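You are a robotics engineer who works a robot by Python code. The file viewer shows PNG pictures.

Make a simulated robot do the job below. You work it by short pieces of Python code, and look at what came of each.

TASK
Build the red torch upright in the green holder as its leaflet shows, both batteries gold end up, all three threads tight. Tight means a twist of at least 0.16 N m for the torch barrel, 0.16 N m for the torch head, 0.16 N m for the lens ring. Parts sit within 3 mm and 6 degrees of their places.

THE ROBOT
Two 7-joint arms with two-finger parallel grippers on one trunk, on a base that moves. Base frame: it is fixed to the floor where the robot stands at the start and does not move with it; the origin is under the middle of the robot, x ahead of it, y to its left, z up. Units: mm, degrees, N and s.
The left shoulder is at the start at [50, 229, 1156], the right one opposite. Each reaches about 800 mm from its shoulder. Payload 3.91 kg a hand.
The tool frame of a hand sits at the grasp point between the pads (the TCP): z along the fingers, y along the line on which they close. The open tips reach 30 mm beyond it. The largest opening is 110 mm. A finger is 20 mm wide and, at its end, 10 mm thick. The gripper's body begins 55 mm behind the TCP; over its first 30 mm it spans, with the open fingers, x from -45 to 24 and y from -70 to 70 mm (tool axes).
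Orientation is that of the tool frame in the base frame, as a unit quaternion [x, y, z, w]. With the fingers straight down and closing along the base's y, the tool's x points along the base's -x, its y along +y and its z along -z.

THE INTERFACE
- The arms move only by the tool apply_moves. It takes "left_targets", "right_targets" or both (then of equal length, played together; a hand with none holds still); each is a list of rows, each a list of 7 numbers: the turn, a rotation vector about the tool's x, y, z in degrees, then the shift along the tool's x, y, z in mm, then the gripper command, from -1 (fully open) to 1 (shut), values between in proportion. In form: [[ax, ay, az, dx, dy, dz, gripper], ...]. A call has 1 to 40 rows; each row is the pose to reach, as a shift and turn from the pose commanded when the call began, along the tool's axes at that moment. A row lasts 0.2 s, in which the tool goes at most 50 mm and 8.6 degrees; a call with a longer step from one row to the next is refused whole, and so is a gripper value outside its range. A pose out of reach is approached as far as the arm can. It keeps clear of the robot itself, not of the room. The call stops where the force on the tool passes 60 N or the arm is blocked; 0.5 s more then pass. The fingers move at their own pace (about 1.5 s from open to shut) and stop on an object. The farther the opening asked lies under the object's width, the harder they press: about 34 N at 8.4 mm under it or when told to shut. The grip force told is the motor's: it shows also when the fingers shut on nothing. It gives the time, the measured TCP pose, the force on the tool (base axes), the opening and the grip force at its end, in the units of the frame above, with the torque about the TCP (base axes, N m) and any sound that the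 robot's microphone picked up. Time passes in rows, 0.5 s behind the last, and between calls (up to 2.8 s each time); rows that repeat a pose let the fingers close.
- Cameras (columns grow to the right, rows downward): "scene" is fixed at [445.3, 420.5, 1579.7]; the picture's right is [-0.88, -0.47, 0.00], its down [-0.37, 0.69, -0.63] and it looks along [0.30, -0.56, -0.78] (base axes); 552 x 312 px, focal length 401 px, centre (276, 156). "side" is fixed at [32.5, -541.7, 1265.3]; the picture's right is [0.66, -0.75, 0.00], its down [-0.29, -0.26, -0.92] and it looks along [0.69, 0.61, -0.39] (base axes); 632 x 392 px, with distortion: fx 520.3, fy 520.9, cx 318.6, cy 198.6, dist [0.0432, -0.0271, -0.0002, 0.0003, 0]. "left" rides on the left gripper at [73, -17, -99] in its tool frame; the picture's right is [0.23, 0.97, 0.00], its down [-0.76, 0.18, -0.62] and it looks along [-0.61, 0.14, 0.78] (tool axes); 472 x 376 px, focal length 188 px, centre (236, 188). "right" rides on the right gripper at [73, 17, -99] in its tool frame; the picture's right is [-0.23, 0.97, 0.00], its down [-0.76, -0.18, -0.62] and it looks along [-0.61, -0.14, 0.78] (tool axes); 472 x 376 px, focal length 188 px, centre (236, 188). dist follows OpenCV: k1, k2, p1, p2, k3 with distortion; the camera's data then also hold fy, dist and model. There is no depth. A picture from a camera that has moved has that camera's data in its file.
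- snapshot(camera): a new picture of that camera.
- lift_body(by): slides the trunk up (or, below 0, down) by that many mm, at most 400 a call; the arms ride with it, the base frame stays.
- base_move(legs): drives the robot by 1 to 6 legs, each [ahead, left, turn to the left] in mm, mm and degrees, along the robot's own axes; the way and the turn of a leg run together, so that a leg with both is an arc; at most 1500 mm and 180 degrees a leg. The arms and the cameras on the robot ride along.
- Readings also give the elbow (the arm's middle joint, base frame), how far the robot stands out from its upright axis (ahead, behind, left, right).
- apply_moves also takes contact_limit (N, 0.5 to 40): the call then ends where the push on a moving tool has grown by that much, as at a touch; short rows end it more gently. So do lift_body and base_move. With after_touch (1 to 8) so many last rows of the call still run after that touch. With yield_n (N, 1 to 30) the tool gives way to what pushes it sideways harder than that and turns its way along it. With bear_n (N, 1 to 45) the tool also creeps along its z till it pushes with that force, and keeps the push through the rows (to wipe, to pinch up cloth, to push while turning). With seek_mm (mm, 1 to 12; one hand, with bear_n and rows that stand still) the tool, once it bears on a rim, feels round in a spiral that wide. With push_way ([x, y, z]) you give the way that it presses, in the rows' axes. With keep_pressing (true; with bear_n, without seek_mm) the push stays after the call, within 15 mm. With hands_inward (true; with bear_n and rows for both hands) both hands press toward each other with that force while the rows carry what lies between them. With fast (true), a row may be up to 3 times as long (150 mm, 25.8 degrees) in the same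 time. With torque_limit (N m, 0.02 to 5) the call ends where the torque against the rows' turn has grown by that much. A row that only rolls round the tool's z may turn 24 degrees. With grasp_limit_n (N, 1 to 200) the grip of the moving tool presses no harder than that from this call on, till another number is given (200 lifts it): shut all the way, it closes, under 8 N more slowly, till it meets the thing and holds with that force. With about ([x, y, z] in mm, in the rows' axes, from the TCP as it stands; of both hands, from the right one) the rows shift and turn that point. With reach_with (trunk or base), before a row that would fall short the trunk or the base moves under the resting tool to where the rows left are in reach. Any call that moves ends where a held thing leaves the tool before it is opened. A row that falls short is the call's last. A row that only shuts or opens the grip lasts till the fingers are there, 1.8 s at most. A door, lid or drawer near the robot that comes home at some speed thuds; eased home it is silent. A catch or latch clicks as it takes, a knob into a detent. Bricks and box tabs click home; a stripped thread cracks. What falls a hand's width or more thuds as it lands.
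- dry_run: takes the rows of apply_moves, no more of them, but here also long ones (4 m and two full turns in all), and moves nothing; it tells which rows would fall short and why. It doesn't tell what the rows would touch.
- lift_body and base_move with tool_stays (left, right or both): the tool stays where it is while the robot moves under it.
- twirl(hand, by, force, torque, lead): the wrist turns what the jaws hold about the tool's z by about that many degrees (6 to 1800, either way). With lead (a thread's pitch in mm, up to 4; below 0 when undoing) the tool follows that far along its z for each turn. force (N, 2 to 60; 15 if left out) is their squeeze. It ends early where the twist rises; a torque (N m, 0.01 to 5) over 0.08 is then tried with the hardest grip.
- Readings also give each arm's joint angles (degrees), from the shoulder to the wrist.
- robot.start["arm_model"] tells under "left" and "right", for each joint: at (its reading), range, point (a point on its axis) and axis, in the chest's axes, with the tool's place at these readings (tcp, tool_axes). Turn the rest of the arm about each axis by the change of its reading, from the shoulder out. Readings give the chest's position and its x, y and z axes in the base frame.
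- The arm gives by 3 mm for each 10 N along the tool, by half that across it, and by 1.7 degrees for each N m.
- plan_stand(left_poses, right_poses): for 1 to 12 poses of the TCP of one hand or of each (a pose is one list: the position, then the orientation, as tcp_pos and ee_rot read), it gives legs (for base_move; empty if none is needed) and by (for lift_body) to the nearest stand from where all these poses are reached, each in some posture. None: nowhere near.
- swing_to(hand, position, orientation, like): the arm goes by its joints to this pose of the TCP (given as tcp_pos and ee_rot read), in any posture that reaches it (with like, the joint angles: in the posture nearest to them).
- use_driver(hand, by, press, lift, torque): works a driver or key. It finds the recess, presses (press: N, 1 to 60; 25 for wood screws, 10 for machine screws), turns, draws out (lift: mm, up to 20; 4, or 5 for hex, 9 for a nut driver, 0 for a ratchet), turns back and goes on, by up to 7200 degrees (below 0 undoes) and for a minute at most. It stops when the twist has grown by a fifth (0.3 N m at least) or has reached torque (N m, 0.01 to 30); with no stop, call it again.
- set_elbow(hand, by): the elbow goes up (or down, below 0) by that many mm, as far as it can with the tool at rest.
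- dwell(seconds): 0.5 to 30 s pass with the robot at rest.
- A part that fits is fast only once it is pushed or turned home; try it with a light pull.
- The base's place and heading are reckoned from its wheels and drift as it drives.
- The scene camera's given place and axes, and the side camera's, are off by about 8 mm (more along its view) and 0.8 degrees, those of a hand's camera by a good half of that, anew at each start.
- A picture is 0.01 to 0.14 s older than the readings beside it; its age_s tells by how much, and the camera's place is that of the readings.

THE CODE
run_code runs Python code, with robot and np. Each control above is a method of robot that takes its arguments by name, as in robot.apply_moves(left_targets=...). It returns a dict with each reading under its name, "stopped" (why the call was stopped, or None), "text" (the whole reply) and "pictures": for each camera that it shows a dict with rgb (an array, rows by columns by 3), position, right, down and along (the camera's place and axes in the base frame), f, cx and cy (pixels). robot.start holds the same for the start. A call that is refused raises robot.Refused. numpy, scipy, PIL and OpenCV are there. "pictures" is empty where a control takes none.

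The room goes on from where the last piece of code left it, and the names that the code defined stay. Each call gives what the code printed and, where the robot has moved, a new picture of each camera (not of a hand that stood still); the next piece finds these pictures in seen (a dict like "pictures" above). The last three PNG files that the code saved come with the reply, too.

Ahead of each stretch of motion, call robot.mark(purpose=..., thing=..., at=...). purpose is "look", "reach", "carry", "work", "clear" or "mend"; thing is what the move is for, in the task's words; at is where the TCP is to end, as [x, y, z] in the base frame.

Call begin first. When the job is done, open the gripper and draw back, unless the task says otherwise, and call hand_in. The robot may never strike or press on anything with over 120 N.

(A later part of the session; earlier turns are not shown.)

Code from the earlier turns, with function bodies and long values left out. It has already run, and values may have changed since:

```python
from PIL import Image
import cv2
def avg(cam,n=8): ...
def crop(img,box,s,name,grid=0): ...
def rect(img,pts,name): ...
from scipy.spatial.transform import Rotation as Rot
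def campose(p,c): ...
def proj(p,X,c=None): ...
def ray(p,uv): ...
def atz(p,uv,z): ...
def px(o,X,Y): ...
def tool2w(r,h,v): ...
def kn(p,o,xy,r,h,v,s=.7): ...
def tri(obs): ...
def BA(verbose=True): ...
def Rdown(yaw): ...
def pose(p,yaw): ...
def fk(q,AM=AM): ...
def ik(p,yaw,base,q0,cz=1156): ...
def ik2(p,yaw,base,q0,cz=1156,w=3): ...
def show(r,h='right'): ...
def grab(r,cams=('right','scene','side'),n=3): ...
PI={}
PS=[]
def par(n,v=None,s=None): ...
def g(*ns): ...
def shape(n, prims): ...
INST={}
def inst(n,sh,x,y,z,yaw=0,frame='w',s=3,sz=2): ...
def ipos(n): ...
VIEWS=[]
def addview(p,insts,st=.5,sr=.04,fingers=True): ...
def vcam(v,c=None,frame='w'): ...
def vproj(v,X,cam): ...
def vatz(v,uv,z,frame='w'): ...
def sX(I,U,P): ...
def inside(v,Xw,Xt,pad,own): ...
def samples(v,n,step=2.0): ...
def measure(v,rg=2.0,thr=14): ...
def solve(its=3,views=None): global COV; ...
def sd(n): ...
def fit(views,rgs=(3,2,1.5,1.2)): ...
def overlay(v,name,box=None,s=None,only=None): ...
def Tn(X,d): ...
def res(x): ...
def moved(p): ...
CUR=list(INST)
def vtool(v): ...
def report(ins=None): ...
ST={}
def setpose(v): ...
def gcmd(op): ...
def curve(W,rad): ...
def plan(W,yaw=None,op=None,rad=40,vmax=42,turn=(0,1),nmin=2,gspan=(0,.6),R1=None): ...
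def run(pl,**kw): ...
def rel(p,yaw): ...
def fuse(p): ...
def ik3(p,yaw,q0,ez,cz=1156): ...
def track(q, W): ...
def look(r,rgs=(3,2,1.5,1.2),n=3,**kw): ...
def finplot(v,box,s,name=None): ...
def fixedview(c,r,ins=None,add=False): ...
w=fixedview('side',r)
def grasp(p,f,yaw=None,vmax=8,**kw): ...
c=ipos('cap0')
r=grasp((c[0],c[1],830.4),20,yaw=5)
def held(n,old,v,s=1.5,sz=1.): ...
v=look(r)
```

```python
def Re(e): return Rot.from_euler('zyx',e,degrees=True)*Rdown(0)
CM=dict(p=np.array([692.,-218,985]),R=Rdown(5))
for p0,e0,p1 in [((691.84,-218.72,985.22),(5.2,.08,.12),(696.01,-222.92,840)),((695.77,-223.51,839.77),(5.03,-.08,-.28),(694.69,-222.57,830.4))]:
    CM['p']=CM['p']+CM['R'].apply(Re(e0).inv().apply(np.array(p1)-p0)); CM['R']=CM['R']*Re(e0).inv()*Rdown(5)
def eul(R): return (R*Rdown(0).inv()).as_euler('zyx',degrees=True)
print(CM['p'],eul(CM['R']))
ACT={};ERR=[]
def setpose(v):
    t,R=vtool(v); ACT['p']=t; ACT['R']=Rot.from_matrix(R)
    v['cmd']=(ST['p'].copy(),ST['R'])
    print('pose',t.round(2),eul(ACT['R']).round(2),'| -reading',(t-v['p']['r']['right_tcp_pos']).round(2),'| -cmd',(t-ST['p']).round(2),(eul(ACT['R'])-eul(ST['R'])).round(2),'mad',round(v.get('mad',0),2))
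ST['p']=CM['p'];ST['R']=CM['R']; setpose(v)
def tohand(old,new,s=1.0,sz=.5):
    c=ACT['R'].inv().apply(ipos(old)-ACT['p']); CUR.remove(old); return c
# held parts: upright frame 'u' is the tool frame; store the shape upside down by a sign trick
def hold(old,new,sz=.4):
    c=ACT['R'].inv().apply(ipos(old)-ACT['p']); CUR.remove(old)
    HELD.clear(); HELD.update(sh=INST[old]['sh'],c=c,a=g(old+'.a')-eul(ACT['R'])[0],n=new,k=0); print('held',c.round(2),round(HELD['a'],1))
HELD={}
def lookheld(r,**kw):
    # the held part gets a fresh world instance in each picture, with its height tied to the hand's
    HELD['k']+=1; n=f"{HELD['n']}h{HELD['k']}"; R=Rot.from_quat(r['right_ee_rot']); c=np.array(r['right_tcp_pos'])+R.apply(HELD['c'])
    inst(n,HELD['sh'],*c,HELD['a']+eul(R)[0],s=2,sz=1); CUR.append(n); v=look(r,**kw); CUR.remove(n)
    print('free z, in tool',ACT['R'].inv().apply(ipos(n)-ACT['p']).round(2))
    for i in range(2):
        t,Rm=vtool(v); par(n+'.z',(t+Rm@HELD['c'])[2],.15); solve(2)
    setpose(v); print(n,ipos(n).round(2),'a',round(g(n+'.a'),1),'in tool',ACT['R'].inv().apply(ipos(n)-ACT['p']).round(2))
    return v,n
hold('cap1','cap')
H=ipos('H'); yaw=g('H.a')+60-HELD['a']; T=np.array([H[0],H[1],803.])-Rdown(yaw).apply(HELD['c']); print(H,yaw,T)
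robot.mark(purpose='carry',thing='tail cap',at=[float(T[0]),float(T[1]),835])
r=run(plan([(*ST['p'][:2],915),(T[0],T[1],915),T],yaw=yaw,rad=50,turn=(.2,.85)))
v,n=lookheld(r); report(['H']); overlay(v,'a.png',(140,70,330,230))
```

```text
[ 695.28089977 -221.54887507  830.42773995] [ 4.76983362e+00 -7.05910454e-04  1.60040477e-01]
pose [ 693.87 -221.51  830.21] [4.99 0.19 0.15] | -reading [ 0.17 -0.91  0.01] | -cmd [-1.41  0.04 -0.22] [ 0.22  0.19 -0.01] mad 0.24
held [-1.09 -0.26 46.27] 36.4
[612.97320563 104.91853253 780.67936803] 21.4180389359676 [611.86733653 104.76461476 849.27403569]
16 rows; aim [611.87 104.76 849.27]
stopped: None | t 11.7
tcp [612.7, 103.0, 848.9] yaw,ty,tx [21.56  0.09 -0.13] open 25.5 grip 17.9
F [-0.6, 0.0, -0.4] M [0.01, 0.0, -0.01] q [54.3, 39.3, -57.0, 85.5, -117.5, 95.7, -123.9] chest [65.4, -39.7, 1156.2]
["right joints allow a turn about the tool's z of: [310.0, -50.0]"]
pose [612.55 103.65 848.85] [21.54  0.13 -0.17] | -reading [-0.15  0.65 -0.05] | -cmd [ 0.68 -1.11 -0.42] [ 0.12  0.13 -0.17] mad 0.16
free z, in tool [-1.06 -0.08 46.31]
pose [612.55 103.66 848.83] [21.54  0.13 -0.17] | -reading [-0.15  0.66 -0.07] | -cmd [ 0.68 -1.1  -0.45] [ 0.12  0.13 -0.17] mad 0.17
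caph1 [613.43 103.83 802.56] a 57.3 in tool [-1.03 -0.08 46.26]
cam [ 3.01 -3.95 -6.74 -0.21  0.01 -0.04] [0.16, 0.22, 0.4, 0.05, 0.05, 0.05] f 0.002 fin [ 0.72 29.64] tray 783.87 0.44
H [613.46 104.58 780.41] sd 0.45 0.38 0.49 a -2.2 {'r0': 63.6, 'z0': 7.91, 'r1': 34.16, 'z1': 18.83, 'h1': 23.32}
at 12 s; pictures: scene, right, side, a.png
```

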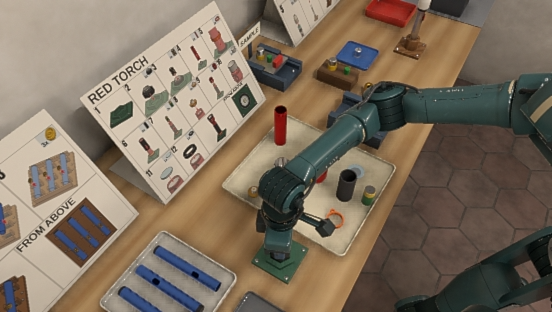

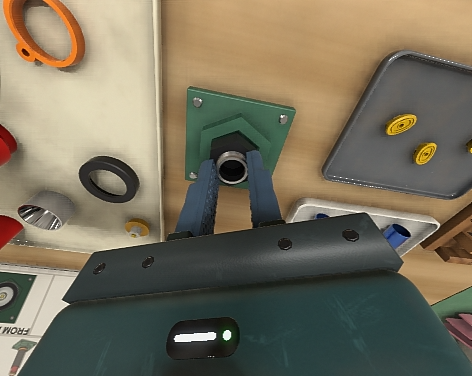

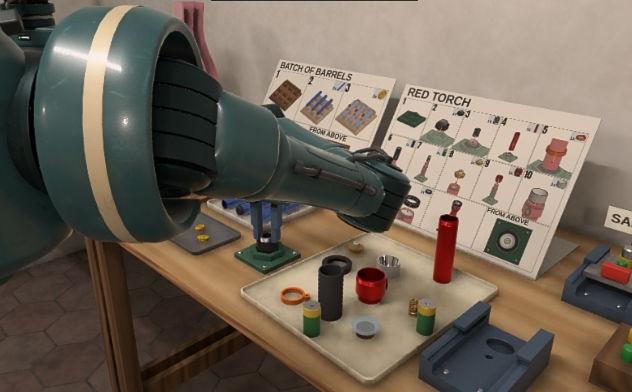

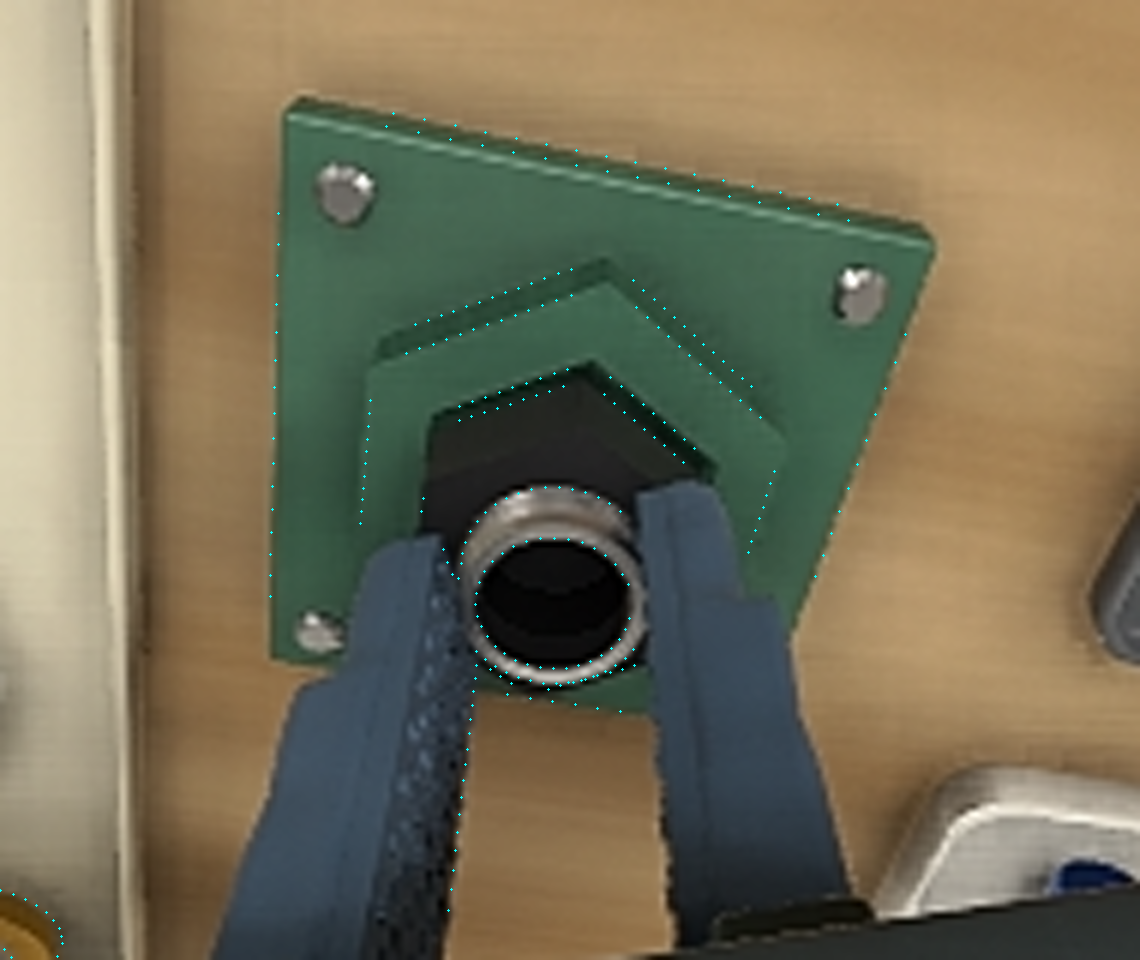

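```python
def aim(xy,n,k=.5,yaw=None):
    c=ACT['R'].inv().apply(ipos(n)-ACT['p']); R=ST['R'] if yaw is None else Rdown(yaw)
    e=ipos(n)-(ST['p']+ST['R'].apply(c))
    return np.array(xy[:2])-R.apply(c)[:2]-k*e[:2]
H=ipos('H'); xy=aim(H,n,yaw=21.7)
r=run(plan([(*xy,846.5),(*xy,832)],yaw=21.7,vmax=3,rad=1,turn=(0,.3)),contact_limit=4)
v,n=lookheld(r); overlay(v,'a.png',(140,70,330,230))
```

```text
9 rows; aim [612.19 104.9  832.  ]
stopped: stopped in row 9 (right hand): the force on the tool changed by as much as was asked; the commanded pose now lies on the row's line, as far along as the tool got | t 13.9
tcp [612.5, 105.2, 834.3] yaw,ty,tx [21.56  0.09 -0.13] open 25.5 grip 17.5
F [0.6, 0.4, 0.9] M [0.04, 0.0, 0.01] q [53.5, 38.9, -57.7, 84.3, -118.1, 94.0, -124.4] chest [65.3, -39.7, 1156.1]
["right joints allow a turn about the tool's z of: [320.0, -50.0]", "stopped in row 9 (right hand): the force on the tool changed by as much as was asked; the commanded pose now lies on the row's line, as far along as the tool got"]
pose [612.65 104.75 835.73] [21.54  0.11 -0.18] | -reading [ 0.15 -0.45  1.43] | -cmd [ 0.15 -0.45  1.43] [-0.02  0.02 -0.04] mad 0.17
free z, in tool [-1.49 -0.18 47.03]
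pose [612.65 104.74 835.76] [21.54  0.11 -0.17] | -reading [ 0.15 -0.46  1.46] | -cmd [ 0.15 -0.46  1.46] [-0.02  0.02 -0.04] mad 0.17
caph2 [613.57 104.92 789.48] a 59.1 in tool [-1.06 -0.07 46.28]
at 14 s; pictures: scene, right, side, a.png
```

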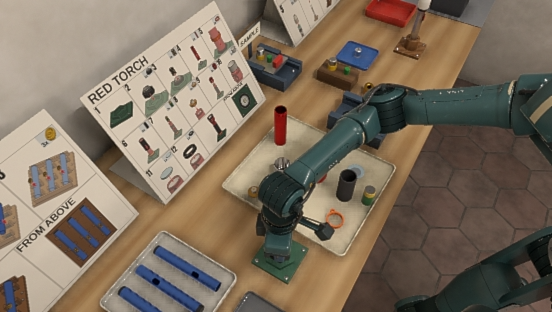

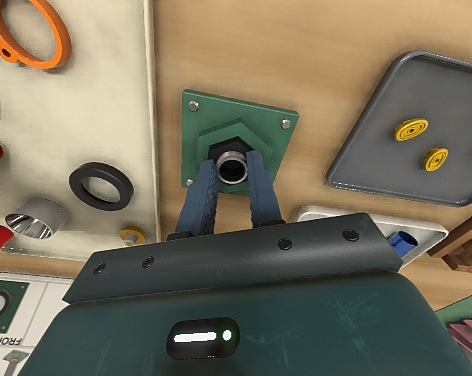

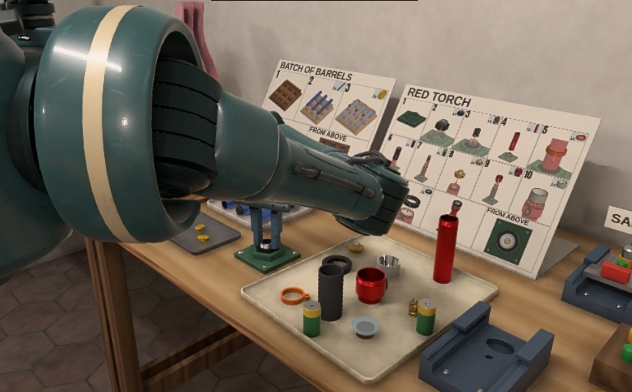

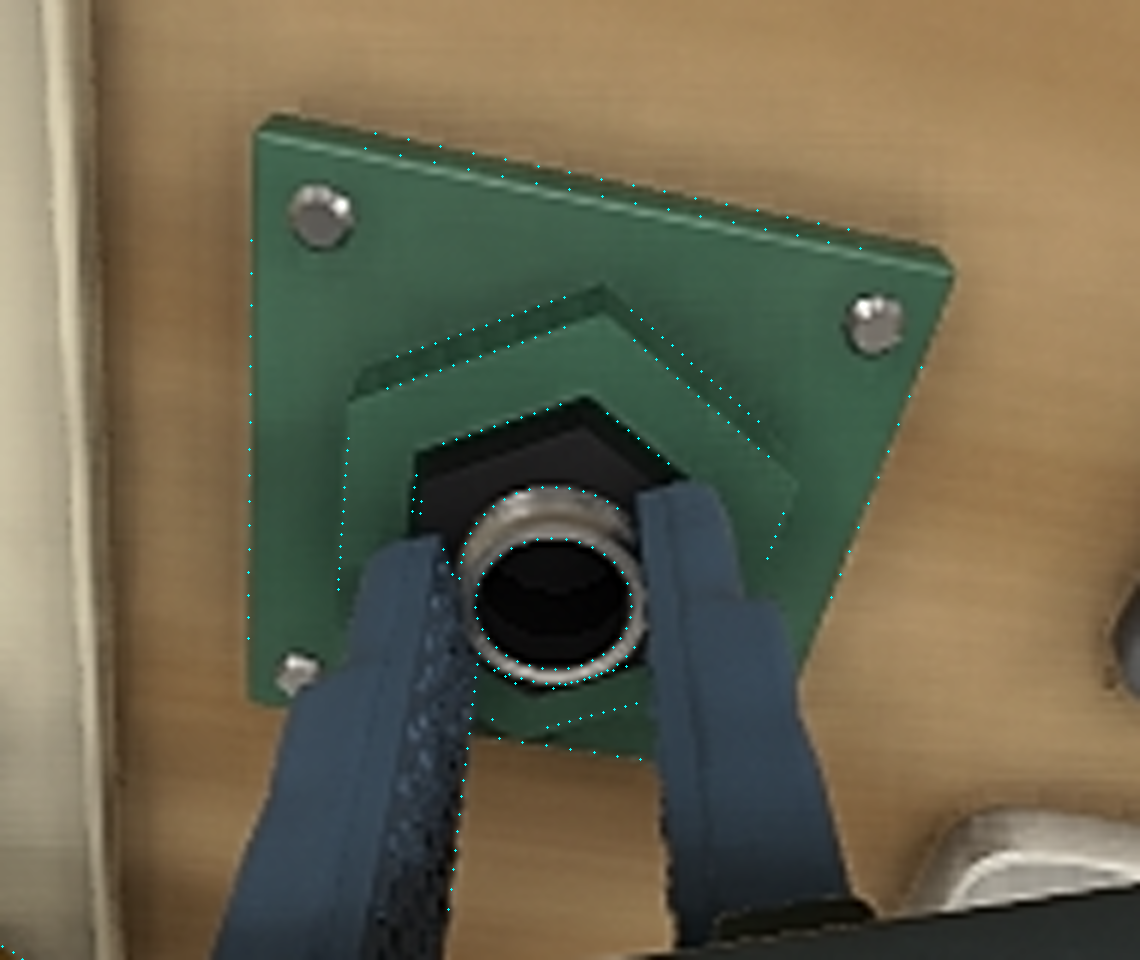

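```python
ST['p']=np.array([612.19,104.9,835.2]); ST['R']=Rdown(21.7)
def run(pl,**kw):
    rows,Pp,R1,g1=pl; r=robot.apply_moves(right_targets=rows,**kw); ST['g']=g1
    if 'seek_mm' in kw or 'yield_n' in kw: ST['p']=np.array(r['right_tcp_pos']);ST['R']=Rot.from_quat(r['right_ee_rot'])
    elif r['stopped'] or 'bear_n' in kw: ST['p']=np.array([*Pp[-1][:2],r['right_tcp_pos'][2]]);ST['R']=R1
    else: ST['p']=Pp[-1];ST['R']=R1
    print(len(rows),'rows; aim',Pp[-1].round(2)); show(r)
    ex=[l for l in r['text'].split('\n') if not l.startswith(('left_','right_','time_s','trunk','robot x','stands','chest','stopped in'))]
    if ex: print(ex)
    return r
def circles(v,cs,box,s,name,gam=1.):
    x0,y0,x1,y1=box; im=cv2.resize(v['p']['rgb'][y0:y1,x0:x1],None,fx=s,fy=s,interpolation=cv2.INTER_CUBIC); im=(255*(im/255.)**gam).astype(np.uint8)
    cols=[(0,255,255),(255,255,0),(0,255,0),(255,0,255),(255,255,255),(0,100,255)]
    for k,(x,y,z,rr) in enumerate(cs):
        th=np.linspace(0,2*np.pi,60); Q=np.stack([x+rr*np.cos(th),y+rr*np.sin(th),z+0*th],1)
        for q in vproj(v,Q,vcam(v)): cv2.circle(im,(int((q[0]-x0)*s),int((q[1]-y0)*s)),1,cols[k%6],-1)
    Image.fromarray(im).save(name)
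w=[w for w in VIEWS if 'cap0' in w['insts']][-1]; c=ipos('cap0')
circles(w,[(c[0],c[1],c[2]+z,10.25) for z in (4,8,15)],(205,125,265,185),16,'a.png',.45)
```

```text
at 14 s; pictures: a.png
```

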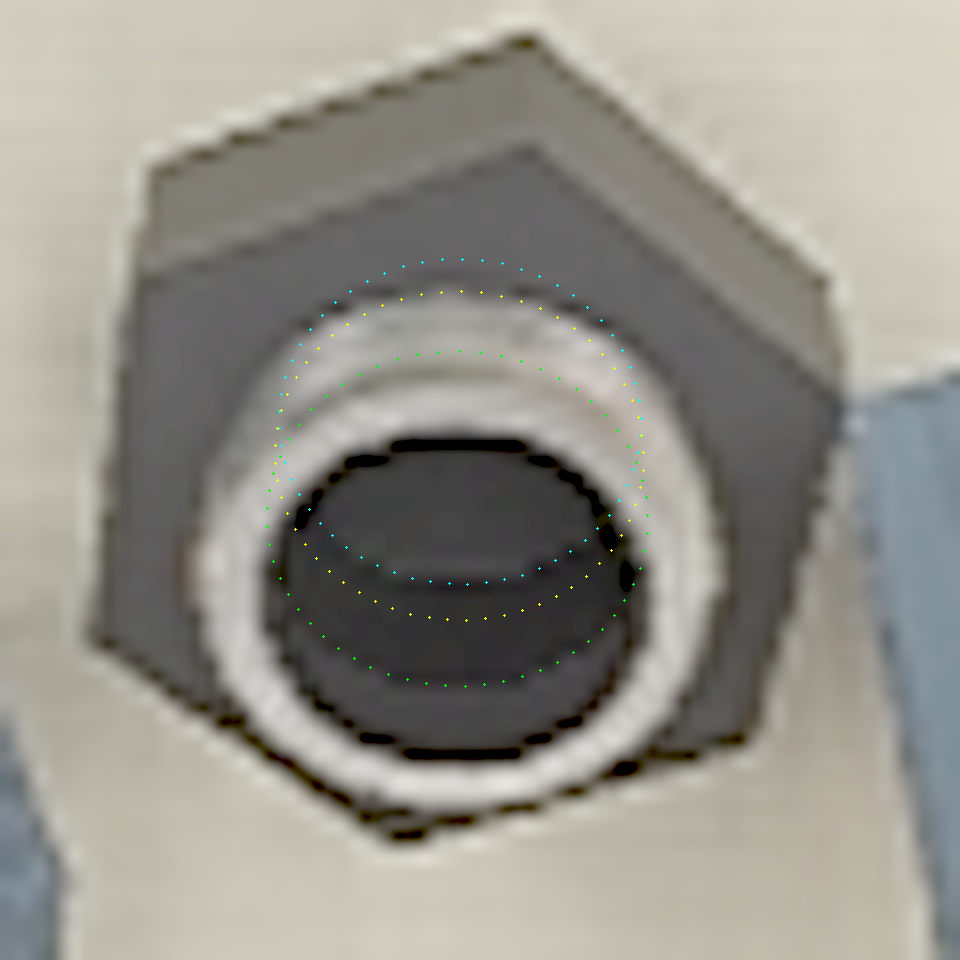

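```python
inst('capF','cap',*ipos('caph2')[:2],788.9,58,s=1,sz=.7); CUR.append('capF')
def release(op):
    return run(([[0,0,0,0,0,0,gcmd(op)]],[ST['p']],ST['R'],gcmd(op)))
def release_go(op,W,**kw):
    g1=gcmd(op); ST['g']=g1; op2=kw.pop('op2',None)
    rows,Pp,R1,g2=plan(W,op=op2,**kw)
    return run(([[0,0,0,0,0,0,g1]]+rows,Pp,R1,g2))
def mark(p,t,at): robot.mark(purpose=p,thing=t,at=[float(x) for x in at])
mark('clear','tail cap',ST['p']); r=release(34)
c=ipos('spring0'); mark('reach','spring',(c[0],c[1],831.4))
r=run(plan([(*ST['p'][:2],905),(c[0],c[1],905),(c[0],c[1],841)],yaw=21.7,rad=50))
v=look(r); report(['spring0']); overlay(v,'a.png',(140,70,330,230))
```

```text
1 rows; aim [612.19 104.9  835.2 ]
stopped: None | t 14.5
tcp [612.9, 104.1, 836.7] yaw,ty,tx [21.56  0.09 -0.13] open 34.3 grip 0.1
F [-0.7, 0.3, 0.3] M [-0.01, -0.03, -0.01] q [53.4, 39.0, -57.6, 84.4, -118.1, 94.0, -124.5] chest [65.3, -39.7, 1156.2]
["right joints allow a turn about the tool's z of: [320.0, -50.0]"]
14 rows; aim [ 644.83 -199.32  841.  ]
stopped: None | t 17.8
tcp [644.3, -198.0, 843.4] yaw,ty,tx [ 2.156e+01 -2.000e-02 -1.100e-01] open 34.3 grip 0.1
F [-0.8, -0.6, -0.5] M [0.0, 0.03, -0.04] q [31.1, 91.3, -55.2, 102.8, -94.5, 66.4, -148.0] chest [65.3, -39.7, 1156.2]
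["right joints allow a turn about the tool's z of: [320.0, -20.0]"]
pose [ 644.69 -199.1   842.14] [21.57  0.04 -0.04] | -reading [ 0.39 -1.1  -1.26] | -cmd [-0.14  0.22  1.14] [-0.13  0.04 -0.04] mad 0.21
cam [ 3.06 -3.98 -6.63 -0.22 -0.01 -0.07] [0.14, 0.21, 0.35, 0.04, 0.05, 0.05] f 0.0007 fin [ 0.73 29.57] tray 783.98 0.37
spring0 [ 644.66 -199.11  783.98] sd 0.31 0.24 0.37 a -0.0 {'r0': 8.72, 'z0': 22.12}
at 18 s; pictures: scene, right, side, a.png
```

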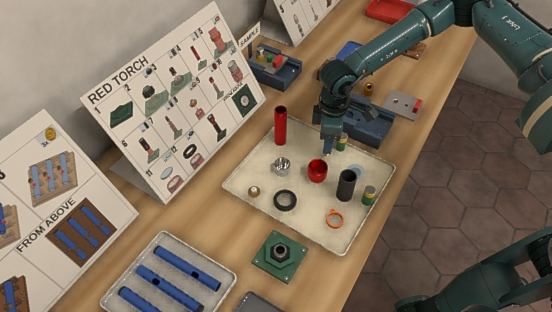

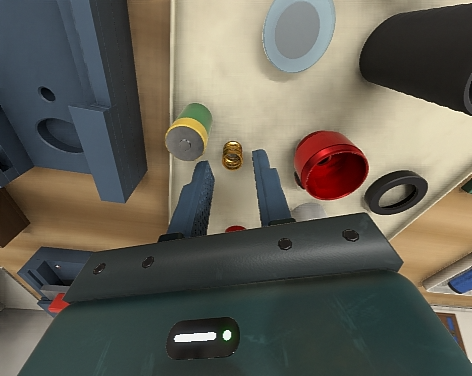

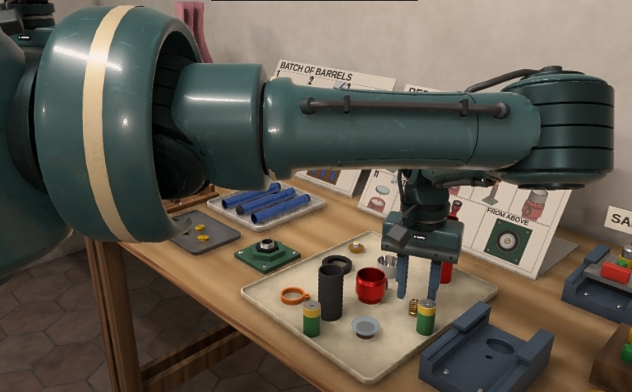

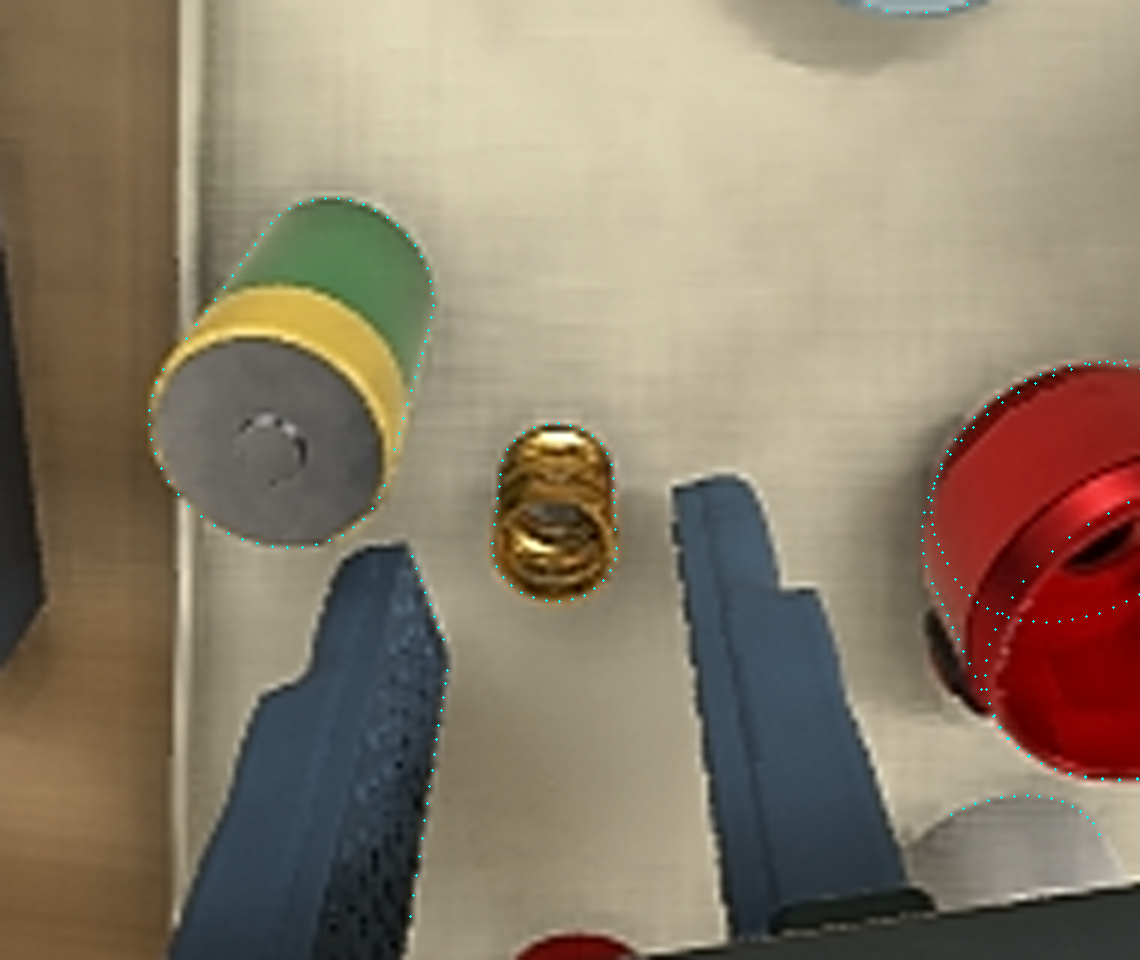

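```python
ST['p']=ST['p']+[0,0,.8]
def gaim(c,k=.5): return np.array(c[:2])-k*(ACT['p']-ST['p'])[:2]
def gripped(r,old,new,box=(180,110,300,230)):
    c=ipos(old); CUR.remove(old); inst(new,INST[old]['sh'],c[0],c[1],INST[old]['z'],g(old+'.a'),s=2); CUR.append(new)
    v=look(r); report([new]); overlay(v,'a.png',box); hold(new,new); return v
r=grasp((*gaim(ipos('spring0')),830.3),12)
v=gripped(r,'spring0','spring1')
def carryplan(tgt,zb,yaw,zup,rad=50,**kw):
    T=np.array([tgt[0],tgt[1],zb])-Rdown(yaw).apply(HELD['c']*[1,0,1]); zu=zup if hasattr(zup,'__len__') else (zup,zup)
    pl=plan([(*ST['p'][:2],zu[0]),(T[0],T[1],zu[1]),T],yaw=yaw,rad=rad,turn=kw.pop('turn',(.2,.85)),**kw)
    print('dry:',robot.dry_run(right_targets=pl[0])['text']); return pl
pl=carryplan(ipos('capF'),817,5,905)
```

```text
3 rows; aim [ 644.73 -199.22  830.3 ]
stopped: None | t 20.2
tcp [646.0, -200.6, 832.2] yaw,ty,tx [21.56  0.07 -0.25] open 17.5 grip 9.0
F [0.0, -0.8, -0.7] M [0.03, 0.03, 0.0] q [30.3, 90.1, -55.7, 101.6, -95.4, 65.3, -148.2] chest [65.4, -39.7, 1156.2]
["right joints allow a turn about the tool's z of: [320.0, -20.0]"]
pose [ 645.98 -199.84  830.68] [21.66  0.16 -0.11] | -reading [-0.02  0.76 -1.52] | -cmd [ 1.25 -0.62  0.38] [-0.04  0.16 -0.11] mad 0.23
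cam [ 3.09 -4.01 -6.38 -0.23 -0.02 -0.06] [0.13, 0.2, 0.34, 0.04, 0.04, 0.04] f 0.0001 fin [ 0.68 29.56] tray 784.03 0.36
spring1 [ 645.4  -199.89  784.03] sd 0.43 0.37 0.36 a -0.0 {'r0': 8.72, 'z0': 22.02}
held [ 0.4   0.21 46.65] -21.7
dry: every row is in reach
at 20 s; pictures: scene, right, side, a.png
```

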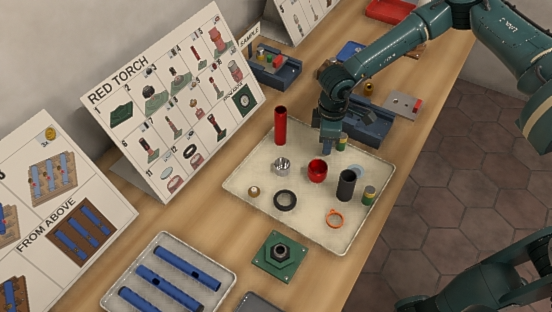

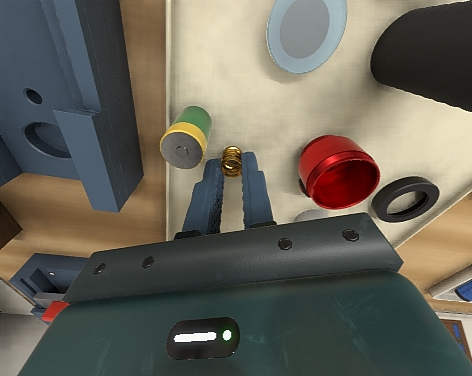

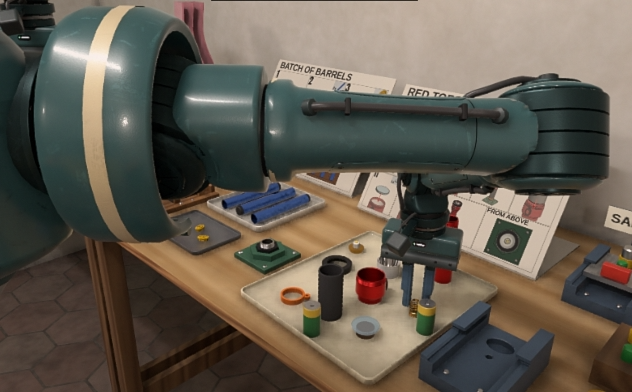

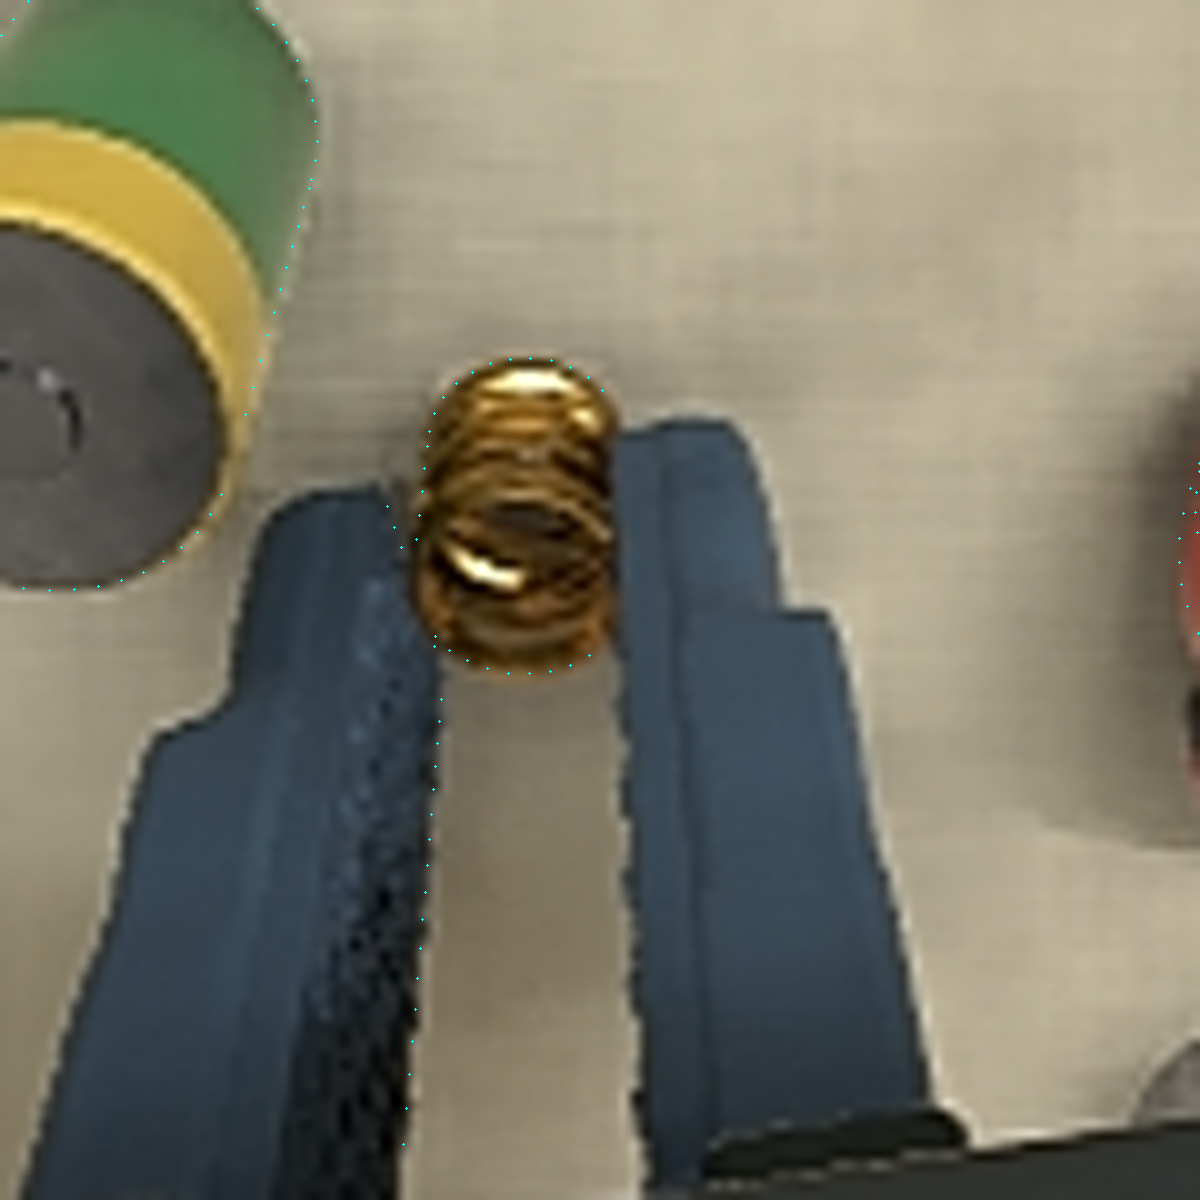

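```python
c=ipos('capF'); mark('carry','spring',(c[0],c[1],843))
r=run(pl)
v,n=lookheld(r); report(['H','capF']); overlay(v,'a.png',(170,80,300,210))
```

```text
14 rows; aim [613.97 104.96 863.65]
stopped: None | t 23.5
tcp [616.1, 104.2, 863.4] yaw,ty,tx [ 4.93 -0.11  0.  ] open 17.2 grip 9.9
F [-0.1, -0.3, -0.4] M [0.01, -0.01, 0.0] q [54.6, 39.3, -54.9, 86.3, -117.7, 97.9, -107.6] chest [65.4, -39.8, 1156.2]
["right joints allow a turn about the tool's z of: [290.0, -60.0]"]
pose [615.19 103.83 863.11] [ 4.94 -0.09  0.05] | -reading [-0.91 -0.37 -0.29] | -cmd [ 1.22 -1.12 -0.53] [-0.06 -0.09  0.05] mad 0.16
free z, in tool [ 0.3   0.24 46.65]
pose [615.19 103.83 863.12] [ 4.94 -0.09  0.05] | -reading [-0.91 -0.37 -0.28] | -cmd [ 1.22 -1.13 -0.53] [-0.06 -0.09  0.05] mad 0.16
spring1h1 [614.98 104.12 816.46] a -16.7 in tool [ 0.27  0.27 46.65]
cam [ 3.09 -4.17 -6.29 -0.29 -0.02 -0.04] [0.12, 0.2, 0.32, 0.03, 0.04, 0.04] f -0.0003 fin [ 0.68 29.59] tray 783.95 0.35
H [613.72 104.88 780.21] sd 0.31 0.25 0.39 a -2.2 {'r0': 63.36, 'z0': 8.47, 'r1': 34.55, 'z1': 19.67, 'h1': 23.88}
capF [613.87 104.79 789.41] sd 0.39 0.28 0.62 a 55.1 {'r0': 21.98, 'z0': 14.45, 'r1': 12.83, 'z1': 23.3, 'h1': 10.3}
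at 23 s; pictures: scene, right, side, a.png
```

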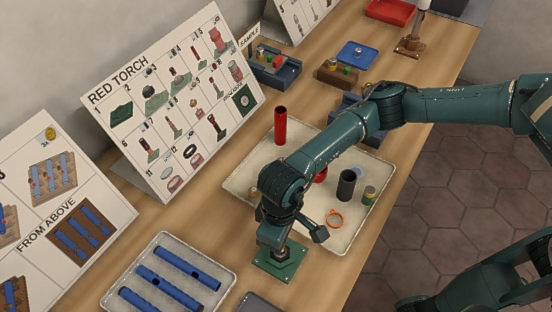

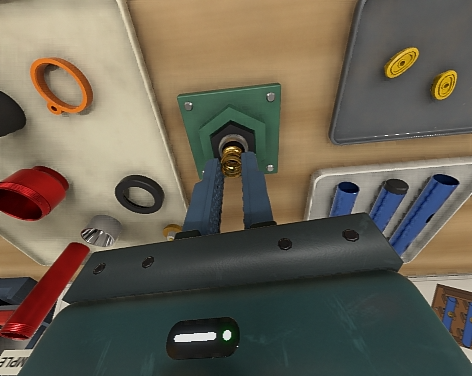

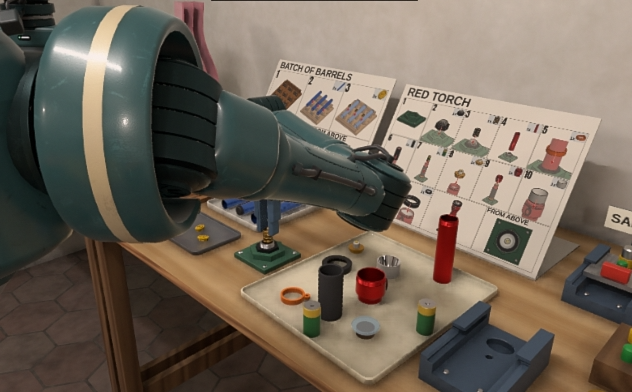

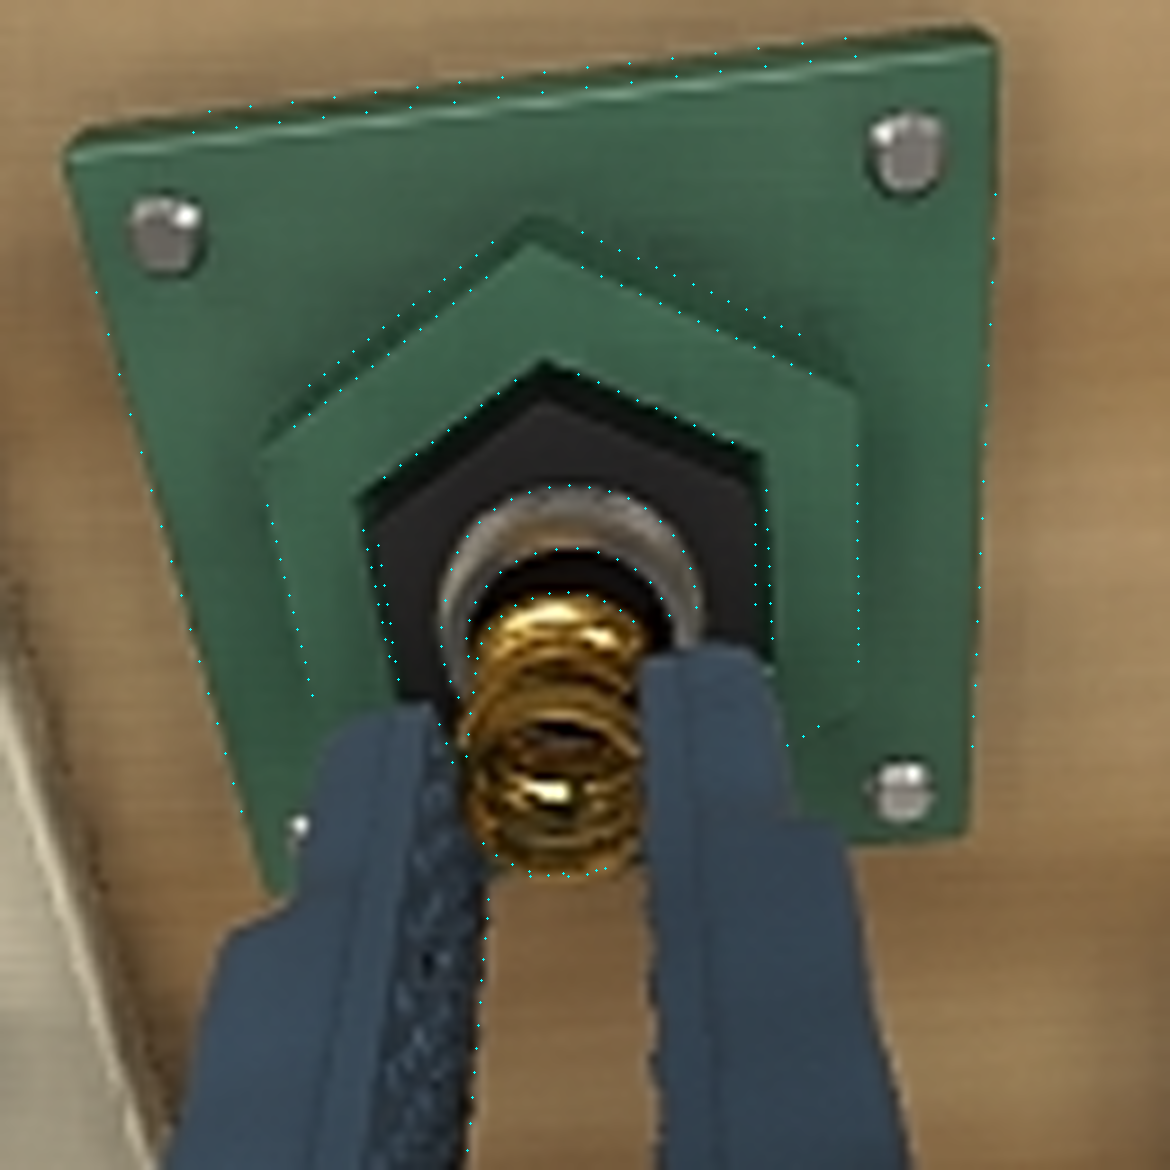

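```python
xy=aim(ipos('capF'),n,k=.65)
r=run(plan([(*xy,861),(*xy,843.4)],vmax=4,rad=1),contact_limit=2.5)
v,n=lookheld(r); overlay(v,'a.png',(170,80,300,210))
```

```text
8 rows; aim [613.32 105.25 843.4 ]
stopped: stopped in row 8 (right hand): the force on the tool changed by as much as was asked; the commanded pose now lies on the row's line, as far along as the tool got | t 25.8
tcp [611.9, 103.4, 845.6] yaw,ty,tx [ 4.93 -0.11  0.12] open 17.2 grip 10.2
F [0.3, 0.1, -0.9] M [0.02, -0.02, -0.04] q [53.1, 39.0, -55.9, 85.3, -118.7, 95.5, -107.9] chest [65.3, -39.7, 1156.2]
["right joints allow a turn about the tool's z of: [300.0, -60.0]"]
pose [613.11 103.71 844.11] [ 4.95 -0.11  0.14] | -reading [ 1.21  0.31 -1.49] | -cmd [-0.2  -1.53 -1.49] [-0.05 -0.11  0.14] mad 0.15
free z, in tool [ 0.68  0.27 45.02]
pose [613.1  103.72 844.1 ] [ 4.95 -0.11  0.14] | -reading [ 1.2   0.32 -1.5 ] | -cmd [-0.21 -1.53 -1.5 ] [-0.05 -0.11  0.14] mad 0.15
spring1h2 [613.55 103.79 797.46] a -16.7 in tool [-0.36 -0.07 46.64]
at 26 s; pictures: scene, right, side, a.png
```

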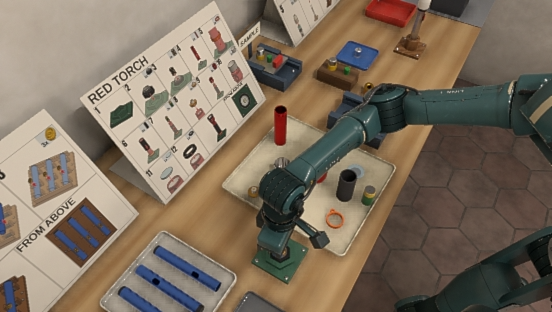

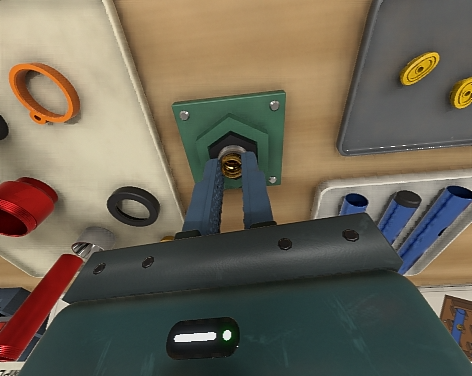

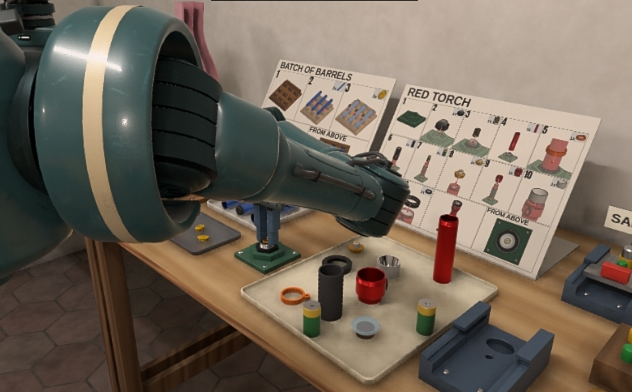

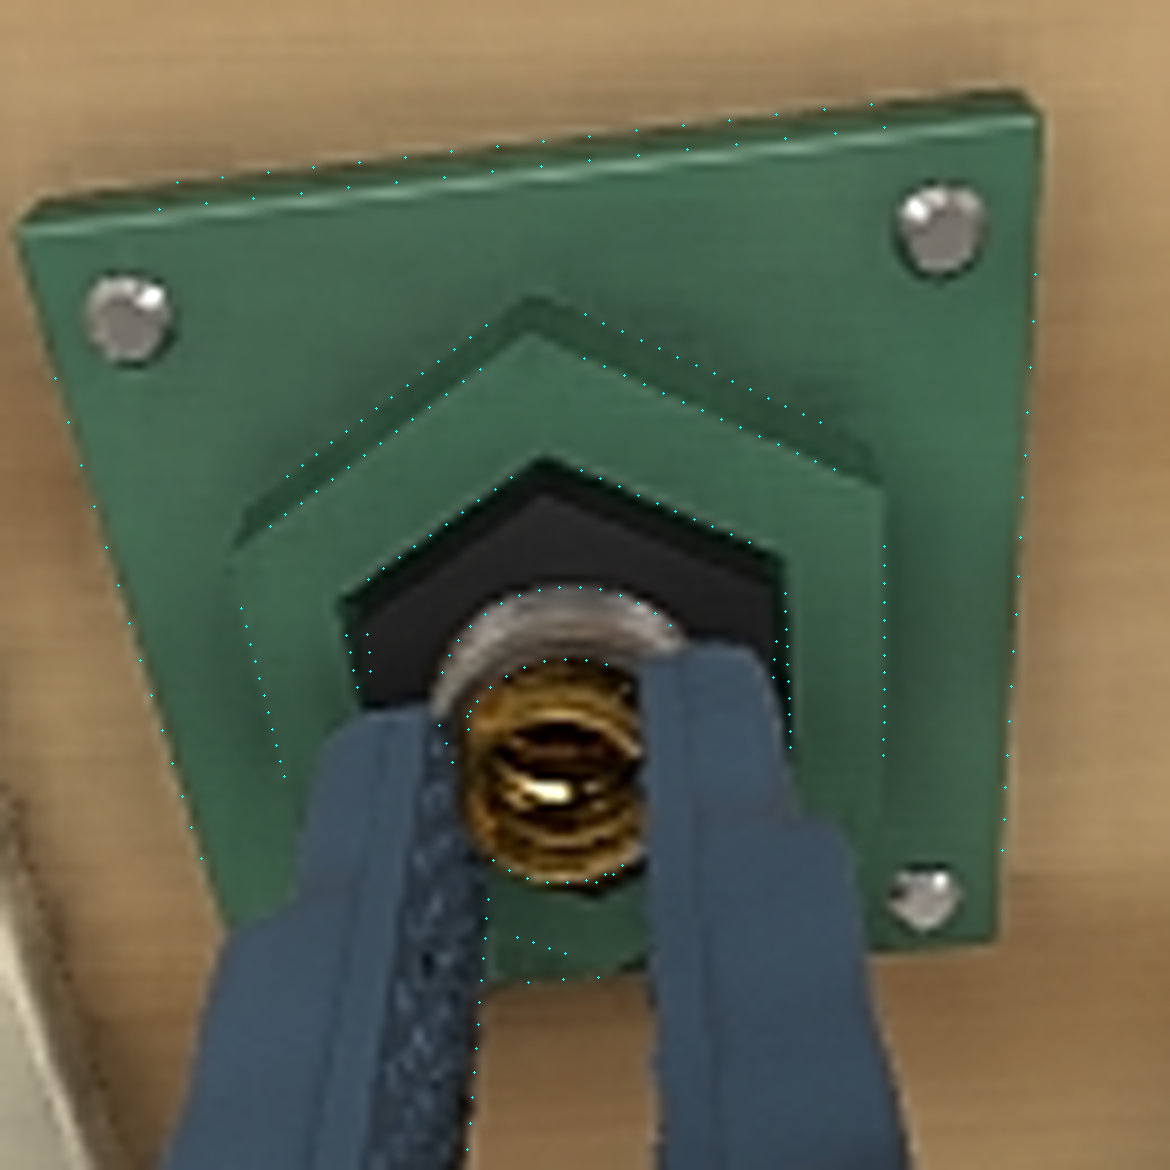

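```python
ST['p'][2]=844.3
mark('clear','spring',ST['p']); r=release(27)
inst('springF','spring',*ipos('capF')[:2],793.5,s=1.5,sz=2); CUR.append('springF')
v=look(r); report(['capF','springF']); overlay(v,'b.png',(170,80,300,210))
c=ipos('barrel0'); mark('reach','torch barrel',(c[0],c[1],897))
r=run(plan([(*ST['p'][:2],900),(670,10,965),(c[0],c[1],975),(c[0],c[1],925)],yaw=0,op=48,rad=[40,80,30],gspan=(.1,1)))
v=look(r); report(['barrel0']); overlay(v,'a.png',(170,70,300,230))
```

```text
1 rows; aim [613.32 105.25 844.3 ]
stopped: None | t 26.4
tcp [611.9, 103.5, 845.6] yaw,ty,tx [ 4.93 -0.11  0.12] open 27.3 grip 0.0
F [-0.7, 0.5, 0.1] M [0.02, 0.0, 0.03] q [53.1, 38.9, -55.8, 85.3, -118.7, 95.5, -107.9] chest [65.4, -39.7, 1156.2]
["right joints allow a turn about the tool's z of: [300.0, -60.0]"]
pose [612.89 103.79 844.25] [ 4.95 -0.09  0.13] | -reading [ 0.99  0.29 -1.35] | -cmd [-0.42 -1.45 -0.05] [-0.05 -0.09  0.13] mad 0.16
cam [ 2.86 -4.14 -6.54 -0.31  0.06 -0.08] [0.12, 0.19, 0.31, 0.03, 0.04, 0.04] f -0.0003 fin [ 0.72 29.51] tray 784.44 0.32
capF [613.65 104.55 788.44] sd 0.34 0.22 0.47 a 50.9 {'r0': 21.92, 'z0': 14.34, 'r1': 12.81, 'z1': 23.39, 'h1': 10.31}
springF [614.63 104.96 794.82] sd 1.04 0.39 1.42 a 0.0 {'r0': 8.73, 'z0': 21.93}
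15 rows; aim [ 767.79 -176.94  925.  ]
stopped: None | t 29.7
tcp [767.5, -177.4, 924.3] yaw,ty,tx [ 0.23  0.23 -0.12] open 48.1 grip 0.1
F [-0.5, 0.6, 1.0] M [-0.04, 0.0, -0.02] q [54.3, 72.4, -49.5, 72.0, -101.5, 92.7, -143.9] chest [64.5, -40.2, 1157.3]
["right joints allow a turn about the tool's z of: [330.0, -20.0]"]
pose [ 767.17 -177.64  924.59] [ 0.31  0.19 -0.04] | -reading [-0.33 -0.24  0.29] | -cmd [-0.62 -0.7  -0.41] [ 0.31  0.19 -0.04] mad 0.25
cam [ 2.87 -4.1  -6.58 -0.29  0.06 -0.08] [0.11, 0.19, 0.3, 0.03, 0.04, 0.04] f 0.0 fin [ 0.73 29.51] tray 784.47 0.31
barrel0 [ 767.71 -176.9   784.47] sd 0.28 0.21 0.31 a 1.7 {'r0': 15.36, 'z0': 116.94, 'h0': 14.16}
at 30 s; pictures: scene, right, side, b.png, a.png
```

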